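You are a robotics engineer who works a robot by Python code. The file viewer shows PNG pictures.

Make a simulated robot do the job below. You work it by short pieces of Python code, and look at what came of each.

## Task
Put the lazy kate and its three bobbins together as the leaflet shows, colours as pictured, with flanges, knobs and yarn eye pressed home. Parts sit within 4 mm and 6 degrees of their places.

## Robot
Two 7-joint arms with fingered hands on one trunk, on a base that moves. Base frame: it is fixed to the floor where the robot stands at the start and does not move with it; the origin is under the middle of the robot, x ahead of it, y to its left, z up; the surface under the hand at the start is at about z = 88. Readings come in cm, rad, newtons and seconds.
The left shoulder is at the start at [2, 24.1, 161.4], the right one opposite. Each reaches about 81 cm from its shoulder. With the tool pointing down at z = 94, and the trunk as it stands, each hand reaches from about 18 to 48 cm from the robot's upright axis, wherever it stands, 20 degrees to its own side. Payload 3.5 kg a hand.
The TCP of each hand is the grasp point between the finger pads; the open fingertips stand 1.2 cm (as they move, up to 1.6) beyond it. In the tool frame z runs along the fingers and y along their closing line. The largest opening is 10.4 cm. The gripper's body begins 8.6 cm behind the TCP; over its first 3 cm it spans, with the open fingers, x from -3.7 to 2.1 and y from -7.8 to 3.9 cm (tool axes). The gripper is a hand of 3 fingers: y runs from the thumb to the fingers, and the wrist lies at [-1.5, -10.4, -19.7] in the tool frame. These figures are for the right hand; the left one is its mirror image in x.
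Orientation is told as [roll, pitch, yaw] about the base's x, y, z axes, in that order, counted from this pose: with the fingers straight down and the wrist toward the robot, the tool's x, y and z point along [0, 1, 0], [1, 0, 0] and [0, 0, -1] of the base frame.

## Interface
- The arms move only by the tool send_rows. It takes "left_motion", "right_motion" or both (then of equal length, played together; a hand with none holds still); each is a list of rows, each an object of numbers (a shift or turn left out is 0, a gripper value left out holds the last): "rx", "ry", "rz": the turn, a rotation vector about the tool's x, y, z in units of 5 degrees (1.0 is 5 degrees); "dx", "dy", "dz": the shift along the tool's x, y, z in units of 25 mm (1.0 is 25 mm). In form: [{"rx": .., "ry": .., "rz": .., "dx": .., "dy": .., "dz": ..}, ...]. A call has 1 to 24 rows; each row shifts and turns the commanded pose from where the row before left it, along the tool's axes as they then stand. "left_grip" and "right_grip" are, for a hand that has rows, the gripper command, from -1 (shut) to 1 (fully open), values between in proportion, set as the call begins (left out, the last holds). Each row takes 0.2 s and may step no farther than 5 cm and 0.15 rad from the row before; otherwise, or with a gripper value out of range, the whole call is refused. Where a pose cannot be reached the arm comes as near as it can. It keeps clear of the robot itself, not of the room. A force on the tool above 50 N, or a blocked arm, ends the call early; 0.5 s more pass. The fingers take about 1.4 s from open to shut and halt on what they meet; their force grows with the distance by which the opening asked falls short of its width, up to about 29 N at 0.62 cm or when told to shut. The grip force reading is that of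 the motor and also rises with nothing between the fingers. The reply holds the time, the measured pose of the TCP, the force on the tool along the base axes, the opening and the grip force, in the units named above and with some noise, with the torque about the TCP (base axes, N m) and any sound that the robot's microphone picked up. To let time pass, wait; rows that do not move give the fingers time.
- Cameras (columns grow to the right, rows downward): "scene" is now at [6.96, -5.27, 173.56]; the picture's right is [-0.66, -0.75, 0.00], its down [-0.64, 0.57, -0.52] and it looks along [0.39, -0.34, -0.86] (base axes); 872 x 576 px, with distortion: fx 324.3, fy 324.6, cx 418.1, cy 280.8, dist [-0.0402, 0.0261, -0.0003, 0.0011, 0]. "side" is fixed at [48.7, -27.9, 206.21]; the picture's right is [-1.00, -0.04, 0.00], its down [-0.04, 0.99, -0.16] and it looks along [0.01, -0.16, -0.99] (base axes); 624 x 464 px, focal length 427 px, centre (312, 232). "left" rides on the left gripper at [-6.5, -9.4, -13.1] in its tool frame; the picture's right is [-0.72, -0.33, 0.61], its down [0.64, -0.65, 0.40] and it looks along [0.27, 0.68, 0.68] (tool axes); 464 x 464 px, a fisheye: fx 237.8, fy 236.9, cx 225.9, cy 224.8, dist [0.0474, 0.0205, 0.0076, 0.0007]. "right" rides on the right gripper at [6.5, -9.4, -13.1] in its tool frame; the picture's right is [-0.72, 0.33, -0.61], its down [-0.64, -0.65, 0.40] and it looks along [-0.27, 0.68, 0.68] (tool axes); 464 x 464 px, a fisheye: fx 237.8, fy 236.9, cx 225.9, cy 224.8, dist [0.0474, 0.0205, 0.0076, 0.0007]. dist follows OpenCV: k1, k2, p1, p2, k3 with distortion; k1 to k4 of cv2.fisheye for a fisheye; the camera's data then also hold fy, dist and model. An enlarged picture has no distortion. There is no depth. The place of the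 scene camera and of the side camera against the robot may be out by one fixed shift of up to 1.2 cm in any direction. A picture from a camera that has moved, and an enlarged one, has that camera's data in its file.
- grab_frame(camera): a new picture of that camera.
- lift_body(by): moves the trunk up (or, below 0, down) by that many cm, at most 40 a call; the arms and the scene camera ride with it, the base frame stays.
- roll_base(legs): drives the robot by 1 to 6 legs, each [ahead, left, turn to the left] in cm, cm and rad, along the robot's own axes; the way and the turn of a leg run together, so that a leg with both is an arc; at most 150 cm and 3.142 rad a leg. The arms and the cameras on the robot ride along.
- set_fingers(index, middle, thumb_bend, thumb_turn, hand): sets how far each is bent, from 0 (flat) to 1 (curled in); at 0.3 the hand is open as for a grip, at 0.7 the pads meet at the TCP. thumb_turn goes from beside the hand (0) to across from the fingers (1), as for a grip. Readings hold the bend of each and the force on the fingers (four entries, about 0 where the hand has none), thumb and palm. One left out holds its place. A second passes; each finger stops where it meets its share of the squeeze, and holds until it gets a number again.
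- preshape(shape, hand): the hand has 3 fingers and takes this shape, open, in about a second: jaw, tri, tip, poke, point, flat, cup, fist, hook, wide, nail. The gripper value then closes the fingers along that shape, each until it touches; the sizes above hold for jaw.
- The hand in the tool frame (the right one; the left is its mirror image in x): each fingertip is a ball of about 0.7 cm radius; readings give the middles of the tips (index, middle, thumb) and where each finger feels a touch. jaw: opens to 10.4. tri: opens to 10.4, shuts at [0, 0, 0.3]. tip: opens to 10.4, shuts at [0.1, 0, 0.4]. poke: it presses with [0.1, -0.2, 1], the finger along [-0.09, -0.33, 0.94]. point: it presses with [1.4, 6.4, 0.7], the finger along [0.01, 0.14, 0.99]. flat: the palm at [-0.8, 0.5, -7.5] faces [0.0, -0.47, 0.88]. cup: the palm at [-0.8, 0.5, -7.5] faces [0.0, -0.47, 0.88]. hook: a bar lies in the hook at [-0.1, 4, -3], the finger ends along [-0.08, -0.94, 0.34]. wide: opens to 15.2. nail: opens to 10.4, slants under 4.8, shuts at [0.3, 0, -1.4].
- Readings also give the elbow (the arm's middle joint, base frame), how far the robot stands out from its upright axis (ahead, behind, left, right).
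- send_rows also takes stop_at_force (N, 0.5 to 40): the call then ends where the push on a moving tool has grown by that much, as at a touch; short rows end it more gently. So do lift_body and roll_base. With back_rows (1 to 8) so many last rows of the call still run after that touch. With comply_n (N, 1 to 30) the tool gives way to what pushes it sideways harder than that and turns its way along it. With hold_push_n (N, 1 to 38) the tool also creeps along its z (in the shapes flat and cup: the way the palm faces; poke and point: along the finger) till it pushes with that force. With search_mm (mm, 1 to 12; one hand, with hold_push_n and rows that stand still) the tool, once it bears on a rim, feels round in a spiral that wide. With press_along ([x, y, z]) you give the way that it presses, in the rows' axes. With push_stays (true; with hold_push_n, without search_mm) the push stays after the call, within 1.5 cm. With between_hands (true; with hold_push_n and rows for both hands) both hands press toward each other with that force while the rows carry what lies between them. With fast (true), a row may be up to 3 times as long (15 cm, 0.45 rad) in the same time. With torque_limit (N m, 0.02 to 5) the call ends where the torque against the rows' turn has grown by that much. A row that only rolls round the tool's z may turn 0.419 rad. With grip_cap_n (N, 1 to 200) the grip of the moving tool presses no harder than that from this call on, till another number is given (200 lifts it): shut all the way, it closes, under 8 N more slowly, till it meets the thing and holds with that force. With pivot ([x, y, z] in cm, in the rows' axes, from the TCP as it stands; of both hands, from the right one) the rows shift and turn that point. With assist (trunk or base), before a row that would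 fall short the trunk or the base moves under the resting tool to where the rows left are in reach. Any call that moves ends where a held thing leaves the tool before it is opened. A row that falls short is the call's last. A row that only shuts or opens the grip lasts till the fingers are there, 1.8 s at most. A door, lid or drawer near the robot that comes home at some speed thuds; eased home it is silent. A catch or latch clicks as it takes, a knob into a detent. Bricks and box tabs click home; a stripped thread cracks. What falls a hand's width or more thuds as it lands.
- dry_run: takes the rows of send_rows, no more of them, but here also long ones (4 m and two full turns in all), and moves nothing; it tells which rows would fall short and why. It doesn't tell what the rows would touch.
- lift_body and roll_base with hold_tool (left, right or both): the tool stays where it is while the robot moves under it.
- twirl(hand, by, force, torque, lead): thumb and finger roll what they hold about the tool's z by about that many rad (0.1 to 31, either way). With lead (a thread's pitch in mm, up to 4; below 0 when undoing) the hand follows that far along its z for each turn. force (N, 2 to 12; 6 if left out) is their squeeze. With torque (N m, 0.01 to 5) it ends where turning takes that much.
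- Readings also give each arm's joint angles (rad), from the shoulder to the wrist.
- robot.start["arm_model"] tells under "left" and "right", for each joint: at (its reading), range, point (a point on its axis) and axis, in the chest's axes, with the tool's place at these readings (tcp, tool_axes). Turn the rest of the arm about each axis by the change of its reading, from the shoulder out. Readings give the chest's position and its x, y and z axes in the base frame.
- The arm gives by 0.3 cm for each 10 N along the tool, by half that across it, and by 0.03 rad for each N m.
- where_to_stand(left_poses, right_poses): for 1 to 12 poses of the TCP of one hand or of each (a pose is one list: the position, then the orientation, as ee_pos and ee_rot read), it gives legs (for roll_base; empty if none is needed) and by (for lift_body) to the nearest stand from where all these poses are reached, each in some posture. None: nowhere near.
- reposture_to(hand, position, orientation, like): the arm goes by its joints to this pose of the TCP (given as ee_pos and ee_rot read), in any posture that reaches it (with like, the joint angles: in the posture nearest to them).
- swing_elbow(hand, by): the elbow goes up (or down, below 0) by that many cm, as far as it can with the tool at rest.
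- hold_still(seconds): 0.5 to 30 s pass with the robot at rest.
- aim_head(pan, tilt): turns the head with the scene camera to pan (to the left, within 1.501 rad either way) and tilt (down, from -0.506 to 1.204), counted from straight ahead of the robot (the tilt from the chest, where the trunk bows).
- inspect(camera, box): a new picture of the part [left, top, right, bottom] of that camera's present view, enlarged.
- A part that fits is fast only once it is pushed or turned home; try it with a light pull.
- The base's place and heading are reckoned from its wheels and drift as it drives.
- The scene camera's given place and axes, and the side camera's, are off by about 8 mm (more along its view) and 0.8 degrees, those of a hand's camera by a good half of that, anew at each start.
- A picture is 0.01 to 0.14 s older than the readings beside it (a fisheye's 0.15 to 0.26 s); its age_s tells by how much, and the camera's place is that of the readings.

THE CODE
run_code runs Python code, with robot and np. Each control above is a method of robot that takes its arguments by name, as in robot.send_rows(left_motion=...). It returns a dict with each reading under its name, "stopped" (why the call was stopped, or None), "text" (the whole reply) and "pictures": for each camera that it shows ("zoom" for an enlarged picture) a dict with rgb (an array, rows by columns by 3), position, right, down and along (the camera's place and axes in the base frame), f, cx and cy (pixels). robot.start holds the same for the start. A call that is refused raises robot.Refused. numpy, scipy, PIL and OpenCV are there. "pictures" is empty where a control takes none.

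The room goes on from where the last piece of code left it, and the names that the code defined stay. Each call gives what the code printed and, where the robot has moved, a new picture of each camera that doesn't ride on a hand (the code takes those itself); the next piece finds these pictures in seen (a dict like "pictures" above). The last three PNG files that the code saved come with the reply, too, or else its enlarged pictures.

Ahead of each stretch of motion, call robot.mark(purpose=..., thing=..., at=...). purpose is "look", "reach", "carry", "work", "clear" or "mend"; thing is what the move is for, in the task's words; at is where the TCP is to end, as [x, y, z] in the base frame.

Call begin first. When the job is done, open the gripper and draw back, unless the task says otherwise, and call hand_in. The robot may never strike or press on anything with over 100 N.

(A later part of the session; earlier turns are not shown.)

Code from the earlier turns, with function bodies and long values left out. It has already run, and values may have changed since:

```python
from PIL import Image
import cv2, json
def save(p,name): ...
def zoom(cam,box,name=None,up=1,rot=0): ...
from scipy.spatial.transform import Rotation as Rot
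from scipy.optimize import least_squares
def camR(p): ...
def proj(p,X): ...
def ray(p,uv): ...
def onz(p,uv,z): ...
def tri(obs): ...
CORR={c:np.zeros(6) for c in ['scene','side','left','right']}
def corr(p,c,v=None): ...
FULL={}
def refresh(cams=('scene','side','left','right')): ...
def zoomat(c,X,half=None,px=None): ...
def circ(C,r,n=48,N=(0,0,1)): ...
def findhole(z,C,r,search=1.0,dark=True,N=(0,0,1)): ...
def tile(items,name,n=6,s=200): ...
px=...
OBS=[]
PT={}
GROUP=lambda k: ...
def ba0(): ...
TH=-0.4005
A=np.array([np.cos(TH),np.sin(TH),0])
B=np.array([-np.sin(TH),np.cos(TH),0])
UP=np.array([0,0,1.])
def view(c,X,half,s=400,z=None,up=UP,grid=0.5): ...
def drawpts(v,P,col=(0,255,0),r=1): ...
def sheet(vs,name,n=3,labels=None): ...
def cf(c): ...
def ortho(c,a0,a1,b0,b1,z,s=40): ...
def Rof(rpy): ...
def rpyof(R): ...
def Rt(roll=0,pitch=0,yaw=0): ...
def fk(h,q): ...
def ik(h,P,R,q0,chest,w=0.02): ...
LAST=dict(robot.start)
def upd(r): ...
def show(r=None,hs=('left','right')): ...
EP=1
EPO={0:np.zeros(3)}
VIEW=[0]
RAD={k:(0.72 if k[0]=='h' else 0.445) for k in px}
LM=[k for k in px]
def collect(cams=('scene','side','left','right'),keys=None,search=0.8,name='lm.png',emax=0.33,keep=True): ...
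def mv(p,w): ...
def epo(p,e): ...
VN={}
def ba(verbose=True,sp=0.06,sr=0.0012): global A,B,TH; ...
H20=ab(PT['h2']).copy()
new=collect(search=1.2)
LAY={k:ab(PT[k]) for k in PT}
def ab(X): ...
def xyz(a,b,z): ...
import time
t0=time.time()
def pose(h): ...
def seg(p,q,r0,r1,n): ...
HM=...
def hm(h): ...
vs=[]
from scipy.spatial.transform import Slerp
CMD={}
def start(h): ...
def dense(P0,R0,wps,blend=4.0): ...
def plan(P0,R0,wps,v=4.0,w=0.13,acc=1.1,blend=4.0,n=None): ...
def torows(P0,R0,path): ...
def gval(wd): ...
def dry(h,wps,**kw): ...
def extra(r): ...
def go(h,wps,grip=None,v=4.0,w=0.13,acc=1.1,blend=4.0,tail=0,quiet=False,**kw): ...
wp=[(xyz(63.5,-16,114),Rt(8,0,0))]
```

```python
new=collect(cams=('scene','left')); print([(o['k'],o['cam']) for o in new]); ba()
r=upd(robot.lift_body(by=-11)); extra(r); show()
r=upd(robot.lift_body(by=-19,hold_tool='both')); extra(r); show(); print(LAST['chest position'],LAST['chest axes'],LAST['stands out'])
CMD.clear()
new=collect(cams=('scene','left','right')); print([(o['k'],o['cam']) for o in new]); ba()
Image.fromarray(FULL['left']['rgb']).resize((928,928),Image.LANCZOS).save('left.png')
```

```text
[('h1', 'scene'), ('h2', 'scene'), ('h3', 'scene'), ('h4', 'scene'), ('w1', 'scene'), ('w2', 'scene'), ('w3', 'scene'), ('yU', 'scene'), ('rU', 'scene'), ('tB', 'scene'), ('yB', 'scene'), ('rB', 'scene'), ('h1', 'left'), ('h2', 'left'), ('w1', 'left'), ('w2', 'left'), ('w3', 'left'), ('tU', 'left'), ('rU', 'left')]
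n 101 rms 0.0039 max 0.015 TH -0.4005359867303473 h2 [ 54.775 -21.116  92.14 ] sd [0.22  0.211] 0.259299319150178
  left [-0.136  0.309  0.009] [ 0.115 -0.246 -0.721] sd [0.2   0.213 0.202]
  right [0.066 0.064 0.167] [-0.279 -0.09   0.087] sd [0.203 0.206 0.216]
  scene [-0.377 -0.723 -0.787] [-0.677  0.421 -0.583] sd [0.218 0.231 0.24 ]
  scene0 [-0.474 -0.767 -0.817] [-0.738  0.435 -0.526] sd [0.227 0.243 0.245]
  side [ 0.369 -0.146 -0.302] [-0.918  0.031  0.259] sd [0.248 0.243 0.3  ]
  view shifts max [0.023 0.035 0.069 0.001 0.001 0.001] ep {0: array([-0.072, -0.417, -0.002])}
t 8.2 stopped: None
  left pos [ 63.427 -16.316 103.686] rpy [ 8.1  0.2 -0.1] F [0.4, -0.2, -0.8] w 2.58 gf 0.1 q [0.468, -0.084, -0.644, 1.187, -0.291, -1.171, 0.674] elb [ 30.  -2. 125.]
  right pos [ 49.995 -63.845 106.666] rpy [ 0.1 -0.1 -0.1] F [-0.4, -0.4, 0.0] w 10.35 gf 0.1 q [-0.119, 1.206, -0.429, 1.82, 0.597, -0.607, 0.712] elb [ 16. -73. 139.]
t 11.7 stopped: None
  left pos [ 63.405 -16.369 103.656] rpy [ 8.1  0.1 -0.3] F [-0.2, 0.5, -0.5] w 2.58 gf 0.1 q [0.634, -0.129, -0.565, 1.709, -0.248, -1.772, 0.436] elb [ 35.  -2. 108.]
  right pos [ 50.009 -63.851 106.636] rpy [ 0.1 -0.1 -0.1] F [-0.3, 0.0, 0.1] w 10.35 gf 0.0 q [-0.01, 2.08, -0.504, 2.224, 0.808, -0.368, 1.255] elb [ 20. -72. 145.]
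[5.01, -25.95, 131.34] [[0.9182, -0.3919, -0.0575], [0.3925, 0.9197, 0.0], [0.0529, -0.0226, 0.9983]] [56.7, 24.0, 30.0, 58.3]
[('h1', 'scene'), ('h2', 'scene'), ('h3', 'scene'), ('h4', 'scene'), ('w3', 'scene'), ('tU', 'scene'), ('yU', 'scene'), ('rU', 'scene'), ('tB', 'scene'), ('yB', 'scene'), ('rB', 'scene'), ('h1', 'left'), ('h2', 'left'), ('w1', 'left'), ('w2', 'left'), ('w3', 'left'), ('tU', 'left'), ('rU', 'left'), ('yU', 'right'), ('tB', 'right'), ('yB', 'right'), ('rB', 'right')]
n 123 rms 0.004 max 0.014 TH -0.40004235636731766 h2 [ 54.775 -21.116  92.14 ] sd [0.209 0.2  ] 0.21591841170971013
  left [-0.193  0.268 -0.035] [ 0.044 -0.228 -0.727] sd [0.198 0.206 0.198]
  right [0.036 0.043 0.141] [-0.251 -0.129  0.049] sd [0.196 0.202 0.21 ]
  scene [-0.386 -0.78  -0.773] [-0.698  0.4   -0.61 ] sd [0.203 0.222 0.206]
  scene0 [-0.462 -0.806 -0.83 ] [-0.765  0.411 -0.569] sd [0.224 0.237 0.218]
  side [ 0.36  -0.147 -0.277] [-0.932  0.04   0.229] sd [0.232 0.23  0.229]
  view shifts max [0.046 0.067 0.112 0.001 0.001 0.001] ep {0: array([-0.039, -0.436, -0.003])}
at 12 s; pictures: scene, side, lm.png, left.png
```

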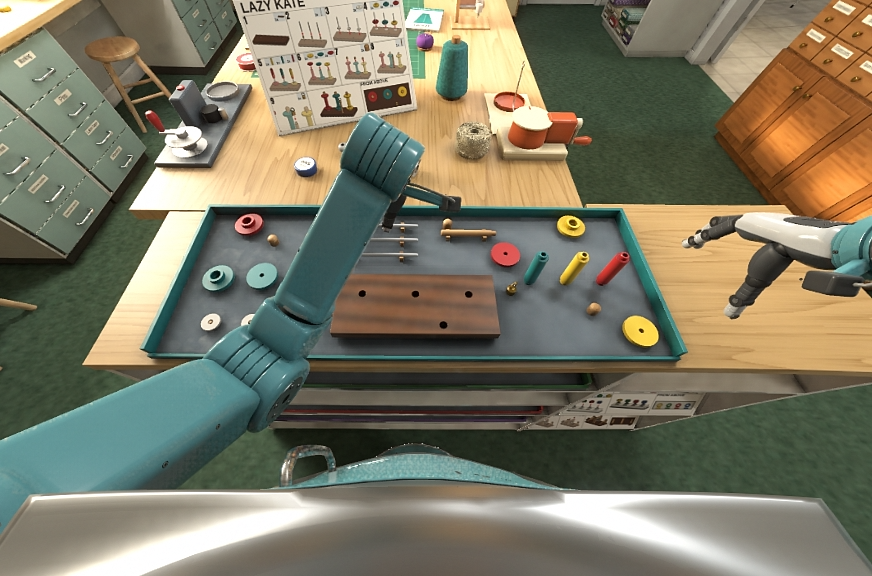

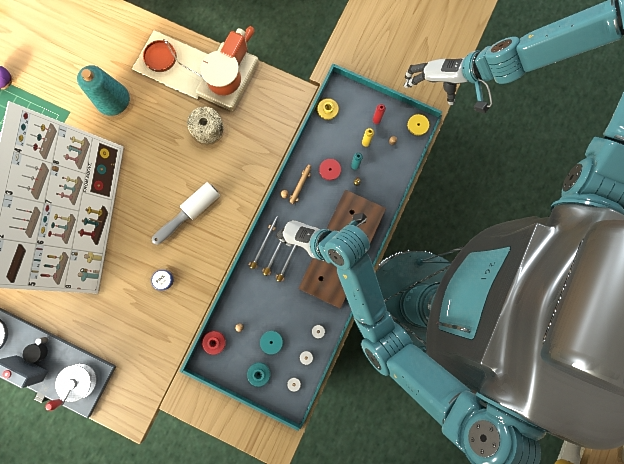

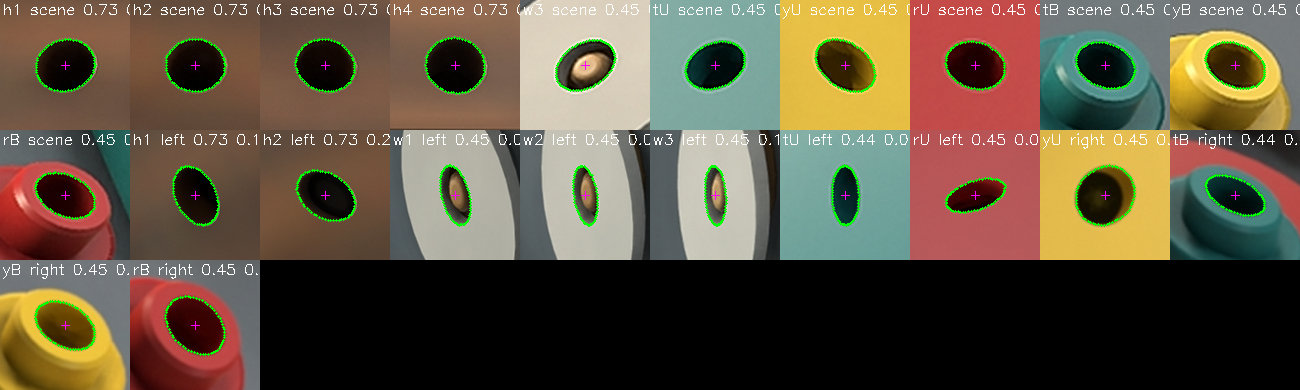

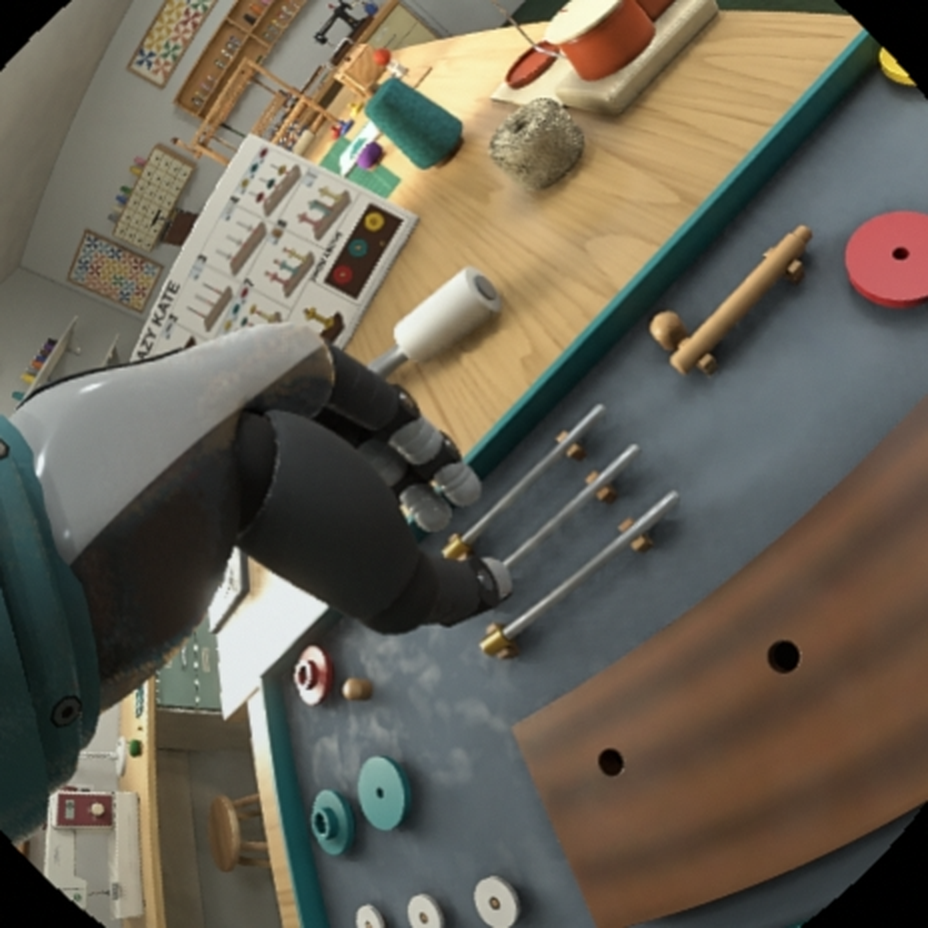

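```python
def ball(v,X,r,col=(0,255,0)):
    u=proj(v,X)[0]; cv2.circle(v['rgb'],tuple(np.round(u*16).astype(int)),int(16*r*v['f']/np.linalg.norm(X-v['position'])),col,1,cv2.LINE_AA,4)
def tips(h):
    P,Rr=pose(h); return P+np.array(LAST[h+'_fingertips'])@Rr.T
def cyl(v,X0,X1,r,col=(0,255,0),ends=True):
    X0=np.array(X0);X1=np.array(X1); ax=(X1-X0)/np.linalg.norm(X1-X0)
    n=np.cross(ax,X0-v['position']); n/=np.linalg.norm(n)
    for s in(-1,1):
        q=proj(v,[X0+s*r*n,X1+s*r*n]); cv2.line(v['rgb'],tuple(np.round(q[0]*16).astype(int)),tuple(np.round(q[1]*16).astype(int)),col,1,cv2.LINE_AA,4)
    if ends:
        for X in(X0,X1): drawpts(v,circ(X,r,24,ax),col)
vs=[]
for h in['left','right']:
    P,Rr=pose(h)
    for c in [h,'scene','side']:
        v=view(c,P+Rr@[0,0,0],4 if h=='left' else 8,440)
        for X in tips(h): ball(v,X,0.7)
        vs.append(v)
sheet(vs,'a.png')
RODS=[64.87,68.85,72.82]
vs=[]
for c in ['left','scene','side']:
    v=view(c,xyz(68,-14,90.7),10,660)
    for a in RODS: cyl(v,xyz(a,-5.75,90.7),xyz(a,-7.75,90.7),0.69); cyl(v,xyz(a,-7.75,90.7),xyz(a,-21.6,90.7),0.39)
    vs.append(v)
sheet(vs[:2],'b.png',2)
```

```text
at 12 s; pictures: a.png, b.png
```

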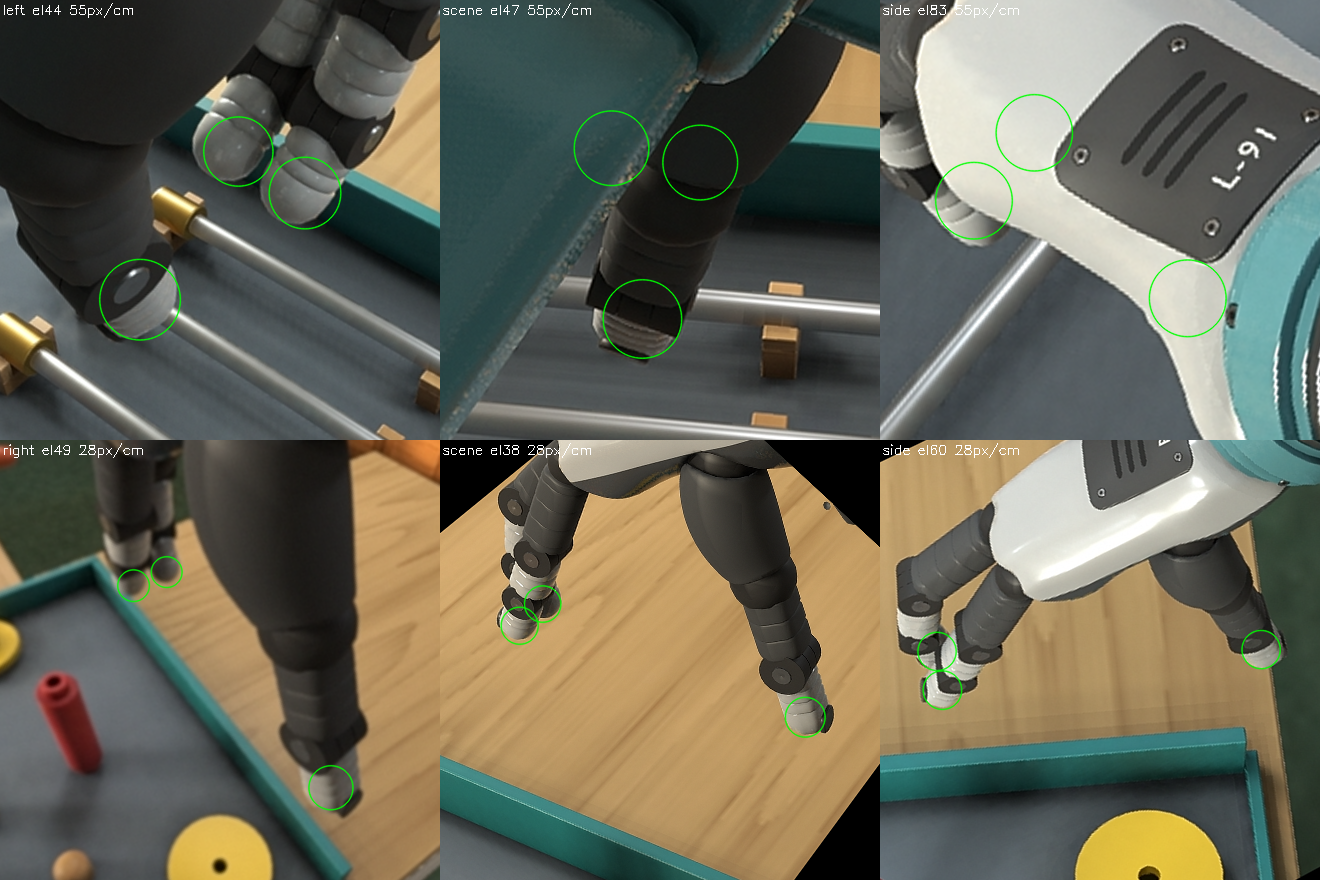

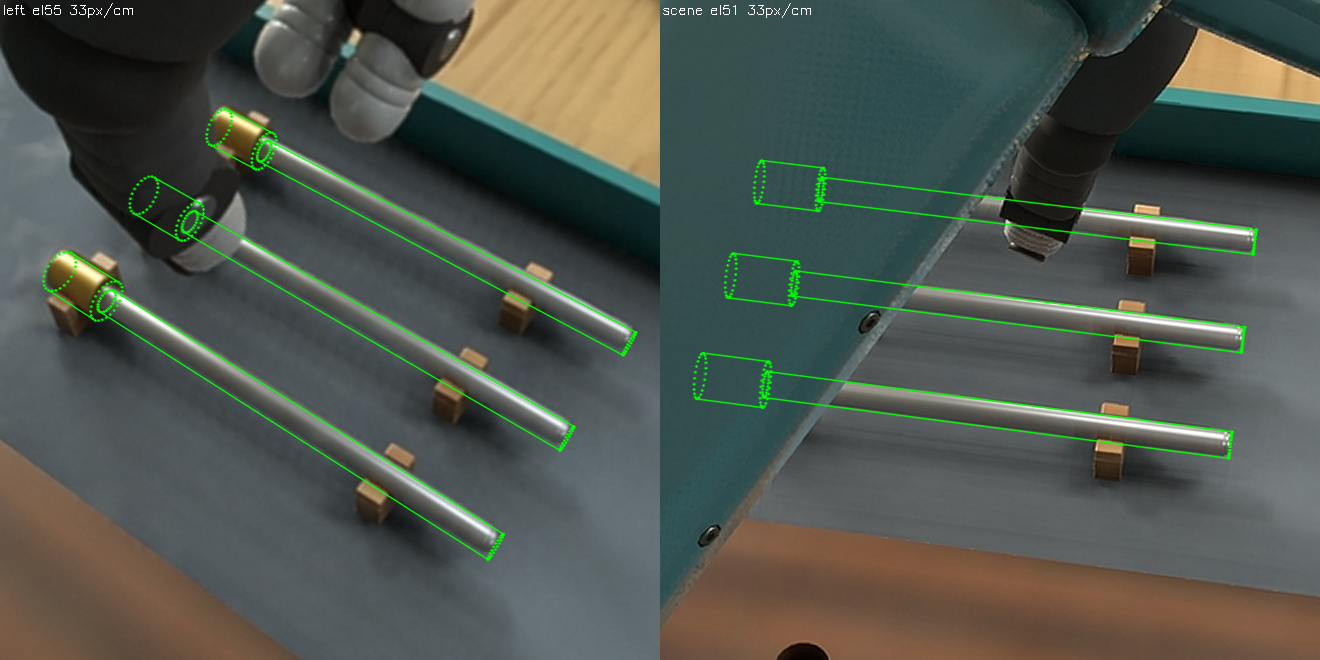

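```python
GB=-15.7
robot.mark(purpose='reach',thing='first rod',at=list(xyz(RODS[0],GB,90.9)))
r=go('left',[(xyz(RODS[0],GB,96),Rt(8,0,0)),(xyz(RODS[0],GB,91.0),Rt(8,0,0))],v=3,acc=0.7)
new=collect(cams=('scene','left')); print([(o['k'],o['cam']) for o in new]); ba()
print([ab(t) for t in tips('left')])
vs=[]
for c in ['left','scene']:
    v=view(c,pose('left')[0],4,600)
    for X in tips('left'): ball(v,X,0.7)
    for a in RODS: cyl(v,xyz(a,-7.75,90.73),xyz(a,-21.6,90.73),0.39)
    vs.append(v)
sheet(vs,'a.png',2)
```

```text
>> left joints allow a turn about the tool's z of: [1.92, -0.698]
9 rows; miss [-0.198  0.022 -0.149] [-0.15 -0.12  0.29]
t 13.7 stopped: None
  left pos [ 64.672 -15.678  90.851] rpy [ 7.9 -0.2  0.3] F [0.3, 0.0, -0.3] w 2.58 gf 0.0 q [0.576, 0.021, -0.738, 1.443, -0.161, -1.408, 0.696] elb [ 33.   1. 106.]
[('h1', 'scene'), ('h2', 'scene'), ('h3', 'scene'), ('h4', 'scene'), ('w2', 'scene'), ('w3', 'scene'), ('tU', 'scene'), ('yU', 'scene'), ('rU', 'scene'), ('tB', 'scene'), ('yB', 'scene'), ('rB', 'scene'), ('h2', 'left'), ('tU', 'left')]
n 137 rms 0.004 max 0.014 TH -0.3987929139237436 h2 [ 54.775 -21.116  92.14 ] sd [0.207 0.199] 0.2110776301634637
  left [-0.19   0.281 -0.038] [-0.04  -0.26  -0.754] sd [0.197 0.206 0.198]
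  right [0.026 0.054 0.17 ] [-0.223 -0.187 -0.001] sd [0.196 0.201 0.211]
  scene [-0.391 -0.762 -0.809] [-0.727  0.352 -0.672] sd [0.2   0.219 0.202]
  scene0 [-0.435 -0.822 -0.873] [-0.798  0.377 -0.634] sd [0.223 0.237 0.215]
  side [ 0.338 -0.103 -0.335] [-0.951  0.052  0.152] sd [0.229 0.229 0.217]
  view shifts max [0.041 0.109 0.119 0.002 0.002 0.001] ep {0: array([-0.079, -0.389, -0.003])}
[array([ 66.716, -16.251,  90.474]), array([ 66.74 , -14.573,  90.606]), array([ 62.604, -15.706,  90.57 ])]
at 14 s; pictures: scene, side, lm.png, a.png
```

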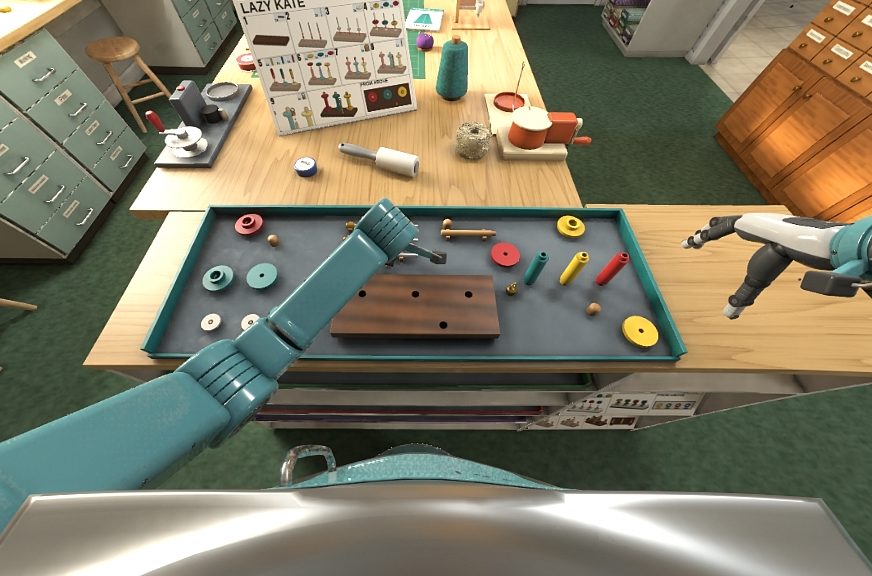

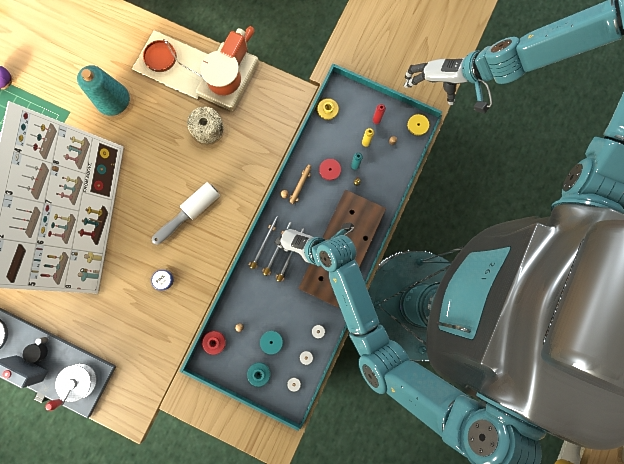

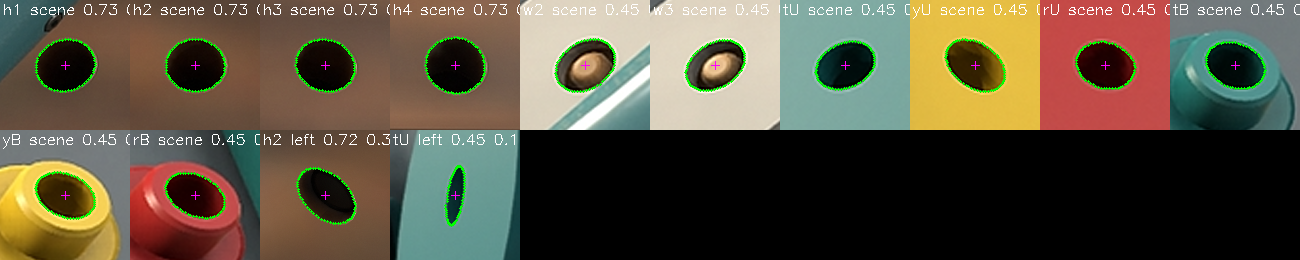

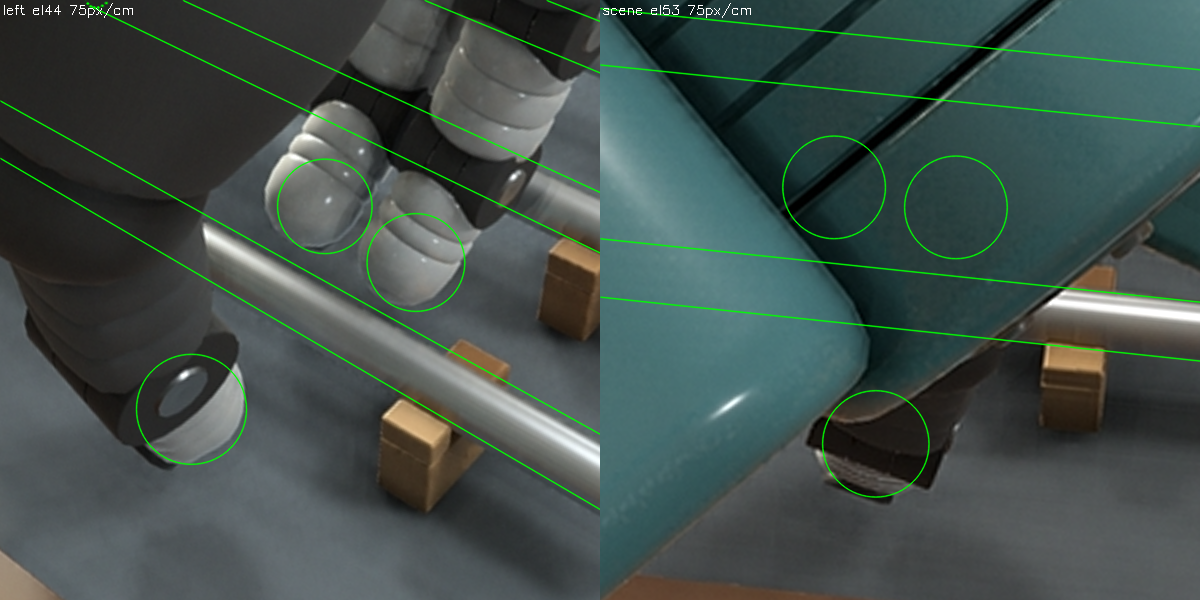

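```python
def rel(h,d,rv=None):
    """rows for a small shift d (base axes) and turn rv (base axes)"""
    P,Rr=pose(h); dd=Rr.T@np.array(d,float)/2.5; o=dict(dx=float(dd[0]),dy=float(dd[1]),dz=float(dd[2]))
    if rv is not None:
        q=Rr.T@np.array(rv,float)/np.radians(5); o.update(rx=float(q[0]),ry=float(q[1]),rz=float(q[2]))
    return o
def rows(h,rs,grip=None,quiet=False,**kw):
    a={h+'_motion':rs}
    if grip is not None: a[h+'_grip']=grip
    r=upd(robot.send_rows(**a,**kw)); extra(r); CMD.pop(h,None)
    if not quiet: show(hs=(h,)); print('   tips',LAST[h+'_fingertips'],'ff',LAST[h+'_finger forces'],'tq',LAST[h+'_ft_torque'])
    return r
r=rows('left',[rel('left',0.18*A),{},{},{}],grip=-1,grip_cap_n=20)
print([k for k in r if k not in robot.start])
def handview(h,name='a.png',half=4,cams=None,X=None,s=600):
    cams=cams or [h,'scene']; refresh(cams)
    vs=[view(c,pose(h)[0] if X is None else X,half,s) for c in cams]; sheet(vs,name,len(vs)); return vs
handview('left');
```

```text
>> left joints allow a turn about the tool's z of: [1.92, -0.698]
t 15.0 stopped: None
  left pos [ 65.161 -15.909  91.133] rpy [ 7.8 -0.2  0.2] F [3.0, -1.1, 0.9] w 0.23 gf 18.2 q [0.585, 0.017, -0.735, 1.431, -0.159, -1.405, 0.695] elb [ 33.   1. 107.]
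   tips [[-0.65, 0.88, 0.52], [1.11, 0.88, 0.51], [0.04, -1.15, 0.28]] ff [2.7, 1.8, 0.1, 0.0, 0.9, 0.0] tq [-0.02, -0.02, -0.01]
['left_mean force', 'left_touch', 'right_mean force', "left joints allow a turn about the tool's z of"]
at 15 s; pictures: scene, side, a.png
```

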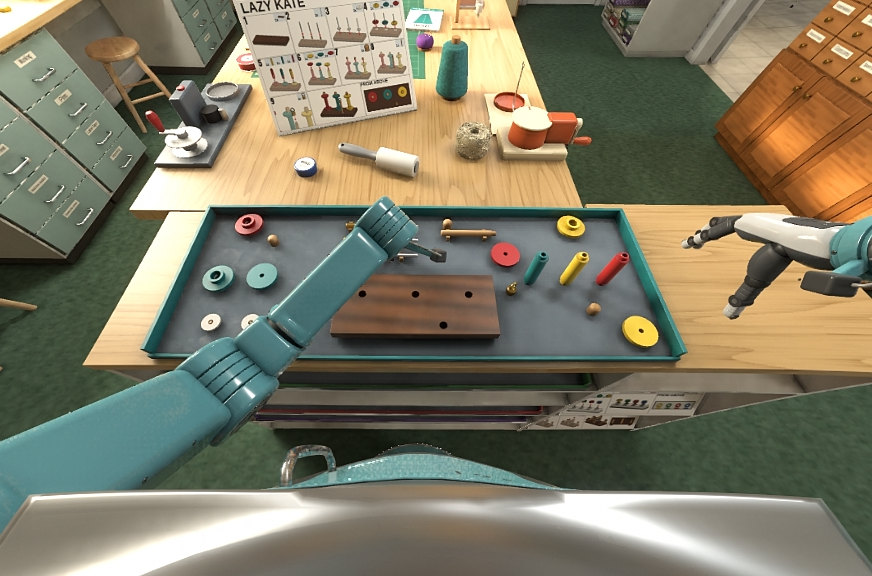

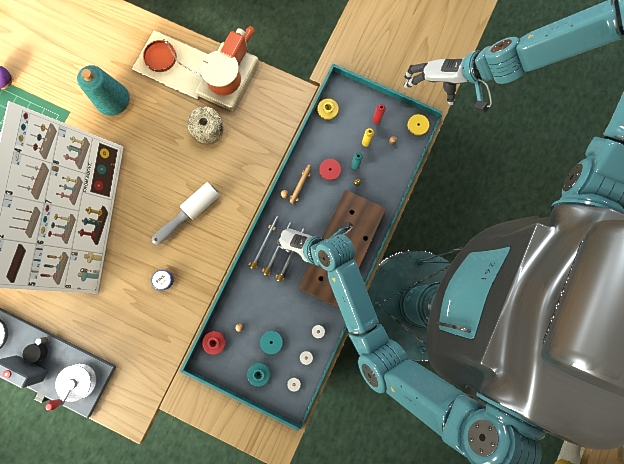

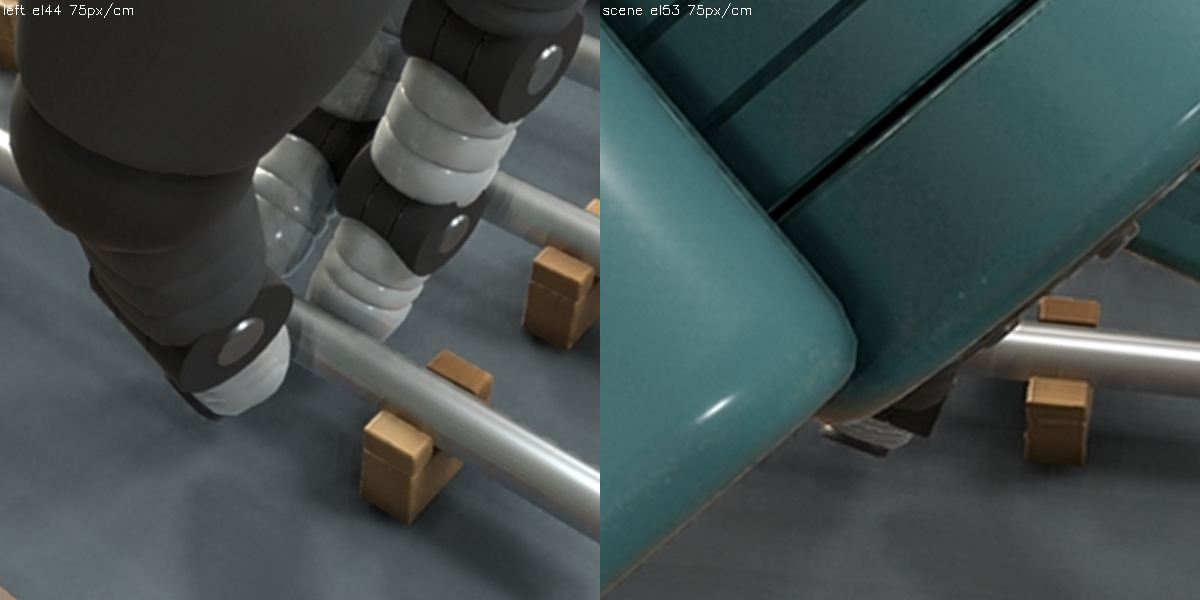

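```python
print(r['left_touch'], r['left_mean force'], r['left_bend'])
r=rows('left',[{}],grip=-1); print(r['left_touch'],r['left_bend'])
```

```text
[[-0.7, 0.29, 0.49], [1.12, 0.31, 0.64], [0.01, -0.43, 0.5]] [1.1, -0.82, 0.65] [0.67, 0.68, 0.68, 1.0]
   >> left joints allow a turn about the tool's z of: [1.92, -0.698]
t 15.7 stopped: None
  left pos [ 65.182 -15.857  91.293] rpy [ 7.7 -0.5  0.4] F [-0.2, -1.9, 8.8] w 0.17 gf 20.2 q [0.586, 0.016, -0.735, 1.431, -0.161, -1.407, 0.696] elb [ 33.   1. 107.]
   tips [[-0.66, 0.56, 0.39], [0.95, 0.55, 0.43], [-0.08, -0.86, 0.22]] ff [11.1, 6.1, 0.0, 0.1, 16.6, 0.0] tq [-0.04, -0.01, -0.01]
[[-0.65, 0.15, 0.58], [1.04, 0.14, 0.71], [-0.05, -0.51, 0.46]] [0.7, 0.7, 0.68, 1.0]
at 16 s; pictures: scene, side
```

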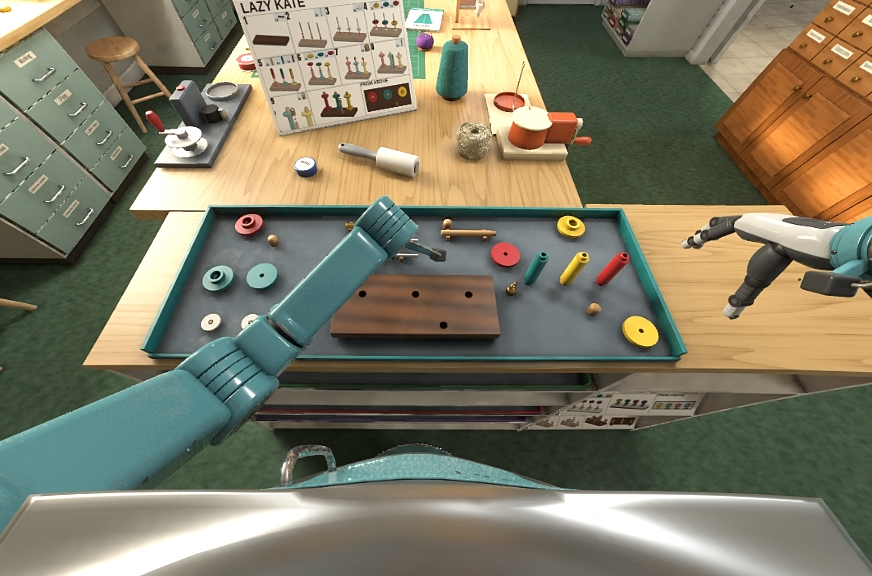

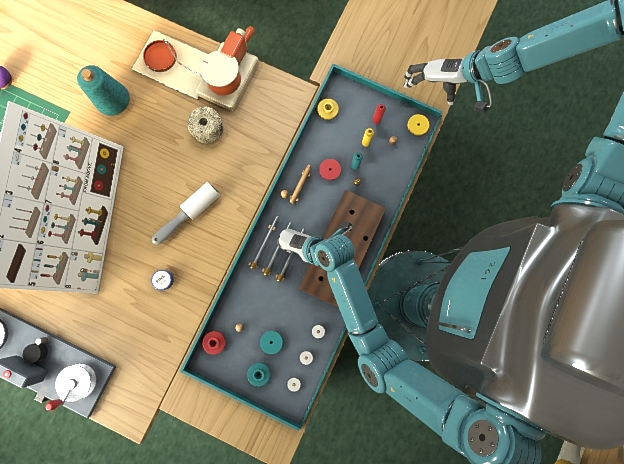

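```python
robot.mark(purpose='mend',thing='first rod',at=list(xyz(65.0,GB,90.7)))
r=rows('left',[{},{},rel('left',-0.15*A-0.2*UP),rel('left',-0.17*UP)],grip=gval(1.4))
```

```text
>> left joints allow a turn about the tool's z of: [1.92, -0.698]
t 18.2 stopped: None
  left pos [ 64.98  -15.66   90.633] rpy [ 7.6 -0.1  0.6] F [0.5, 0.0, 0.3] w 1.57 gf 0.0 q [0.576, 0.019, -0.735, 1.428, -0.161, -1.396, 0.698] elb [ 34.   1. 107.]
   tips [[-0.58, 1.47, 0.3], [1.07, 1.43, 0.4], [0.0, -1.46, 0.3]] ff [0.0, 0.0, 0.0, 0.0, 0.0, 0.0] tq [0.0, 0.03, 0.02]
at 18 s; pictures: scene, side
```

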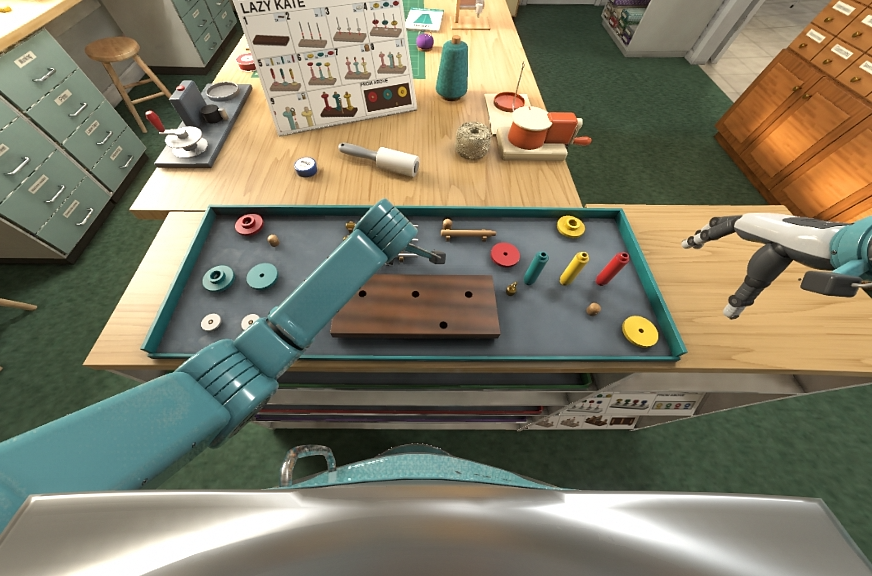

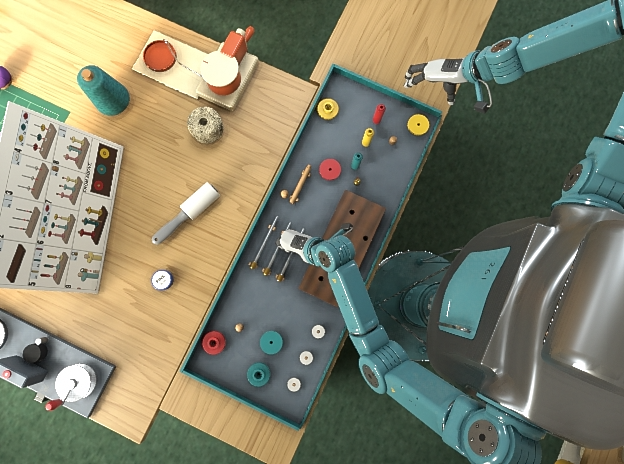

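```python
r=rows('left',[{}],grip=-1,grip_cap_n=16); print(r.get('left_touch'),r['left_bend'])
handview('left');
```

```text
>> left joints allow a turn about the tool's z of: [1.92, -0.698]
t 19.7 stopped: None
  left pos [ 64.964 -15.699  90.603] rpy [7.7 0.  0.3] F [-0.4, 0.2, 0.4] w 0.53 gf 0.1 q [0.576, 0.017, -0.735, 1.428, -0.161, -1.396, 0.698] elb [ 34.   1. 107.]
   tips [[-0.59, 0.57, 0.29], [1.12, 0.59, 0.24], [0.02, -0.24, 0.04]] ff [0.1, 0.0, 0.0, 0.0, 0.1, 0.0] tq [-0.01, -0.01, 0.03]
None [0.71, 0.71, 0.73, 1.0]
at 20 s; pictures: scene, side, a.png
```

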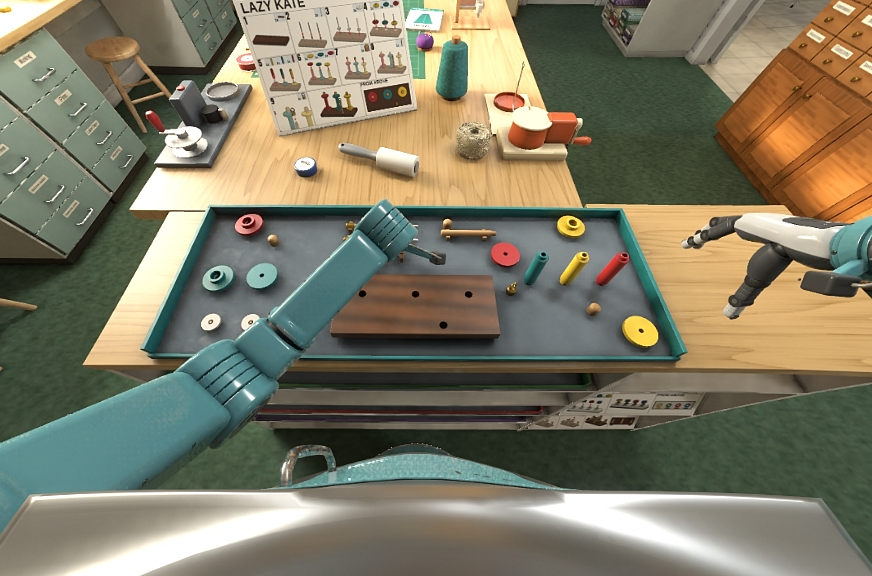

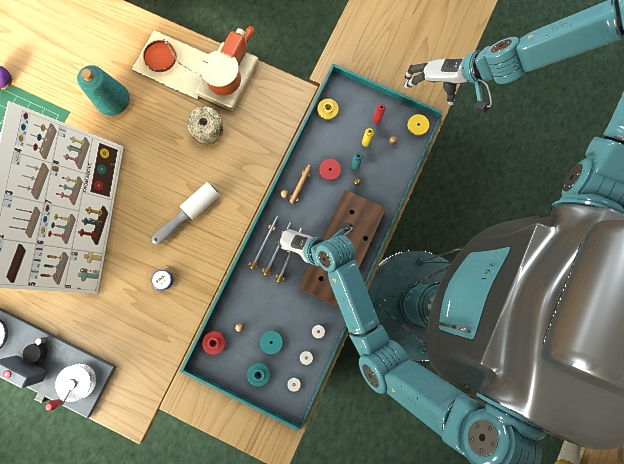

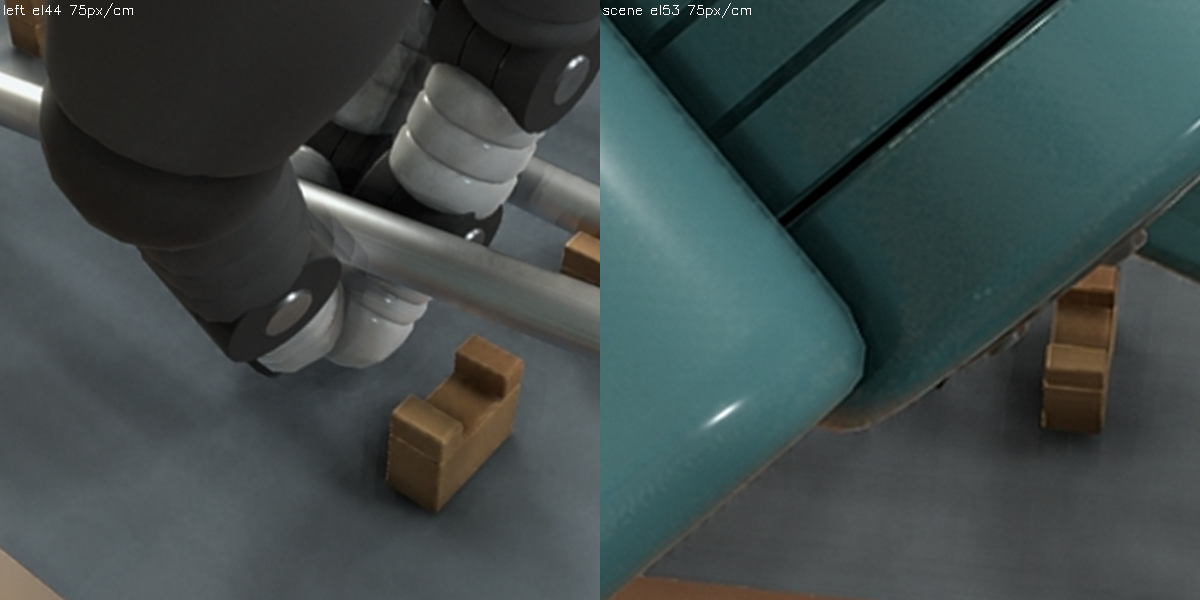

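```python
refresh()
vs=[view(c,xyz(65,-13.5,91),10,660) for c in ['left','side','scene','right']]
sheet(vs,'a.png',2)
v=view('right',pose('left')[0]+[0,0,3],6,900); sheet([v],'b.png',1)
```

```text
Traceback (most recent call last):
  File "code25", line 5, in <module>
    v=view('right',pose('left')[0]+[0,0,3],6,900); sheet([v],'b.png',1)
                                                   ~~~~~^^^^^^^^^^^^^^^
  File "code10", line 21, in sheet
    vs2=[v for v in vs if v is not None]; s=vs2[0]['rgb'].shape[0]; rows=(len(vs)+n-1)//n
                                            ~~~^^^
IndexError: list index out of range
at 20 s; pictures: a.png
```

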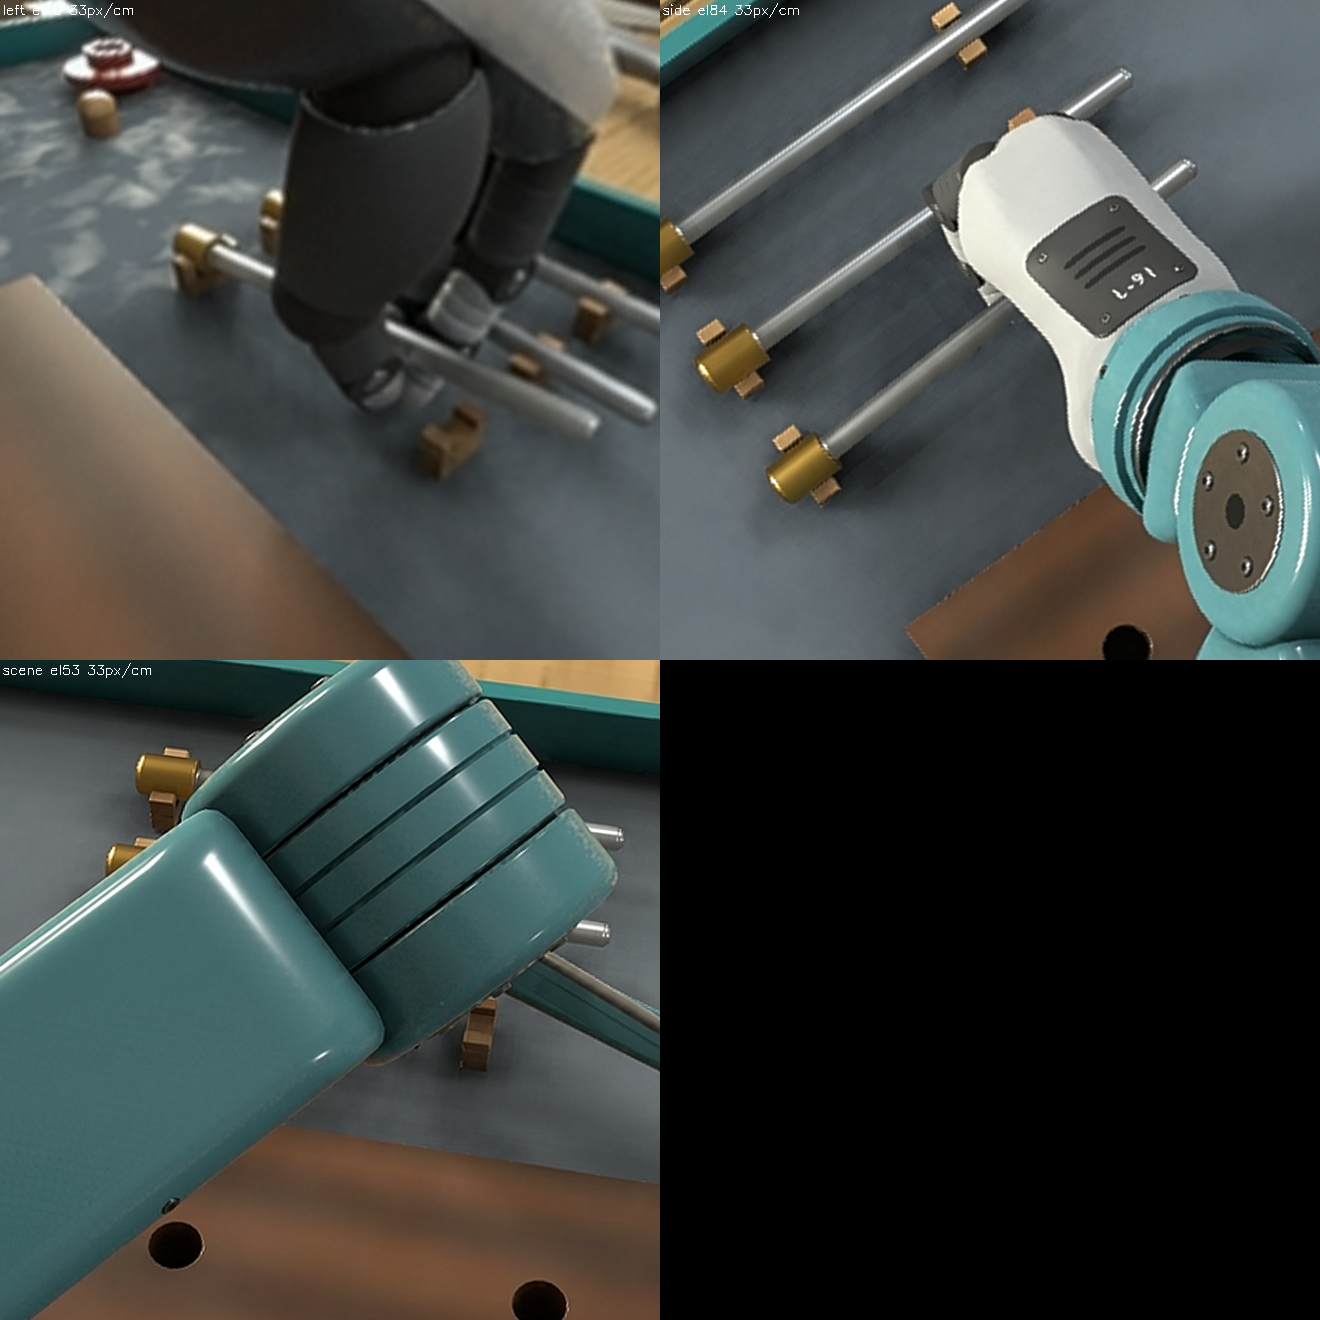

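```python
r=rows('left',[{}],grip=gval(1.3))
vs=handview('left',cams=['left','side'],half=9,X=xyz(65,-14.5,90.7))
```

```text
>> left joints allow a turn about the tool's z of: [1.92, -0.698]
t 20.5 stopped: None
  left pos [ 64.96  -15.69   90.623] rpy [ 7.7 -0.1  0.3] F [0.4, 0.2, -0.2] w 1.26 gf 0.0 q [0.576, 0.019, -0.735, 1.428, -0.161, -1.396, 0.698] elb [ 34.   1. 107.]
   tips [[-0.62, 1.22, 0.43], [1.15, 1.45, 0.42], [-0.06, -1.54, 0.33]] ff [0.1, 0.1, 0.1, 0.0, 0.1, 0.0] tq [0.03, -0.03, 0.0]
at 21 s; pictures: scene, side, a.png
```

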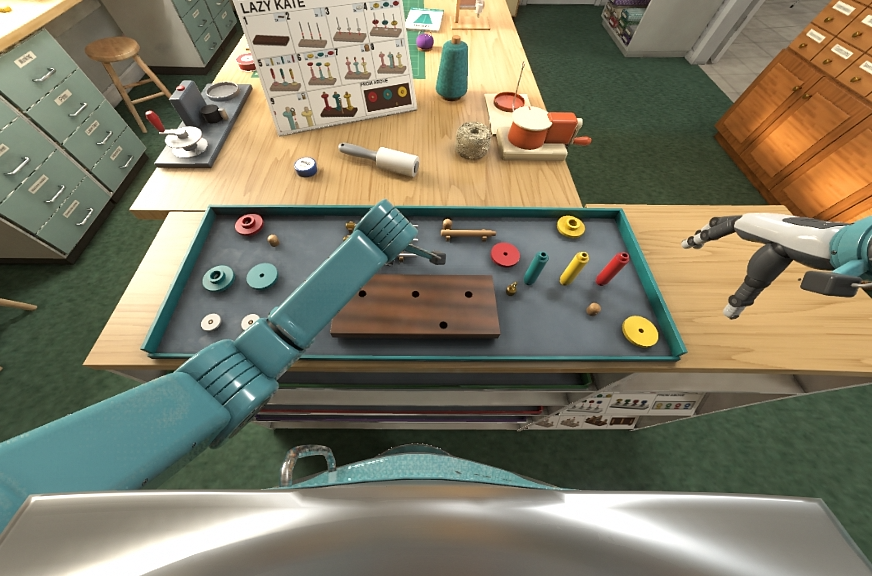

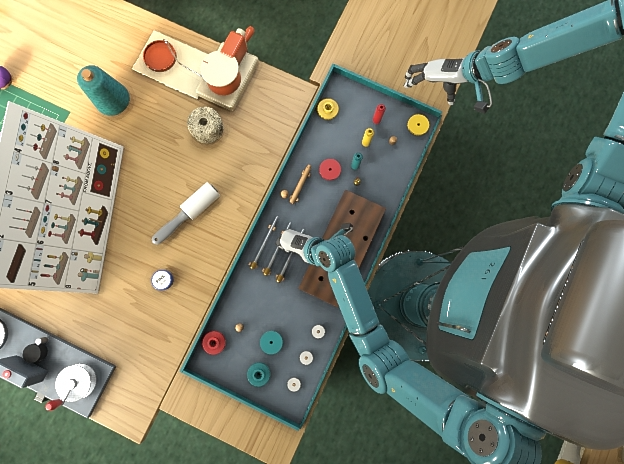

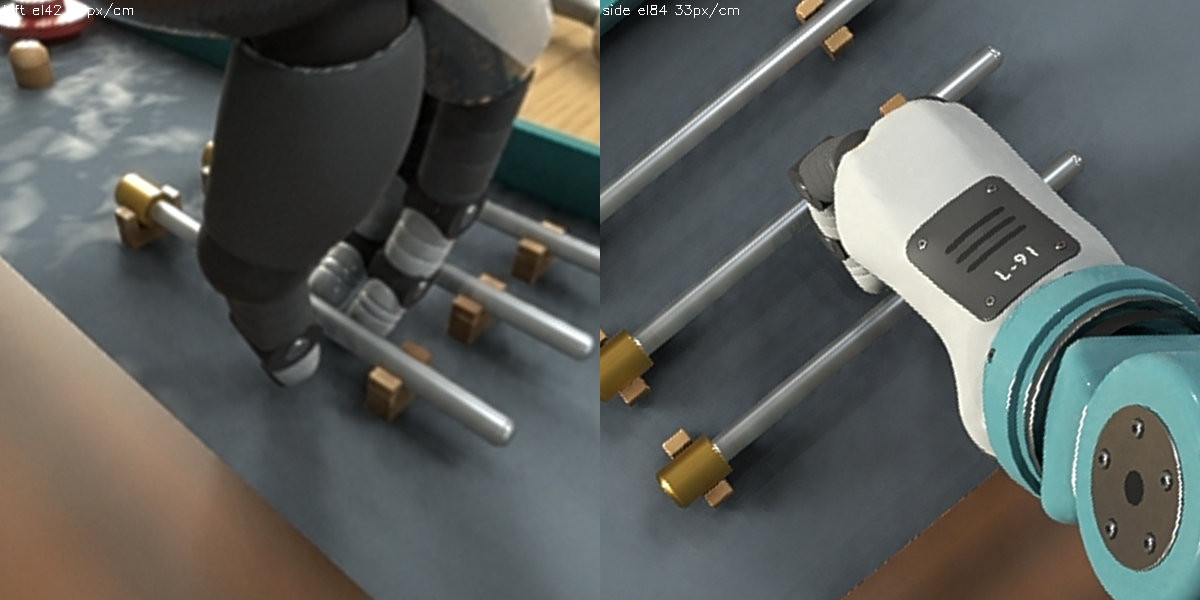

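```python
r=rows('left',[rel('left',0.7*B+0.3*UP),rel('left',1.0*B),rel('left',0.45*B),{}])
```

```text
>> left joints allow a turn about the tool's z of: [1.92, -0.873]
t 21.6 stopped: None
  left pos [ 64.858 -13.671  91.123] rpy [7.7 0.  0.3] F [-0.3, 0.1, 0.5] w 1.28 gf 0.1 q [0.562, 0.068, -0.709, 1.485, -0.131, -1.407, 0.667] elb [ 33.   3. 106.]
   tips [[-0.62, 1.22, 0.43], [1.15, 1.45, 0.42], [-0.06, -1.54, 0.33]] ff [0.1, 0.0, 0.0, 0.1, 0.0, 0.1] tq [-0.04, 0.03, 0.0]
at 22 s; pictures: scene, side
```

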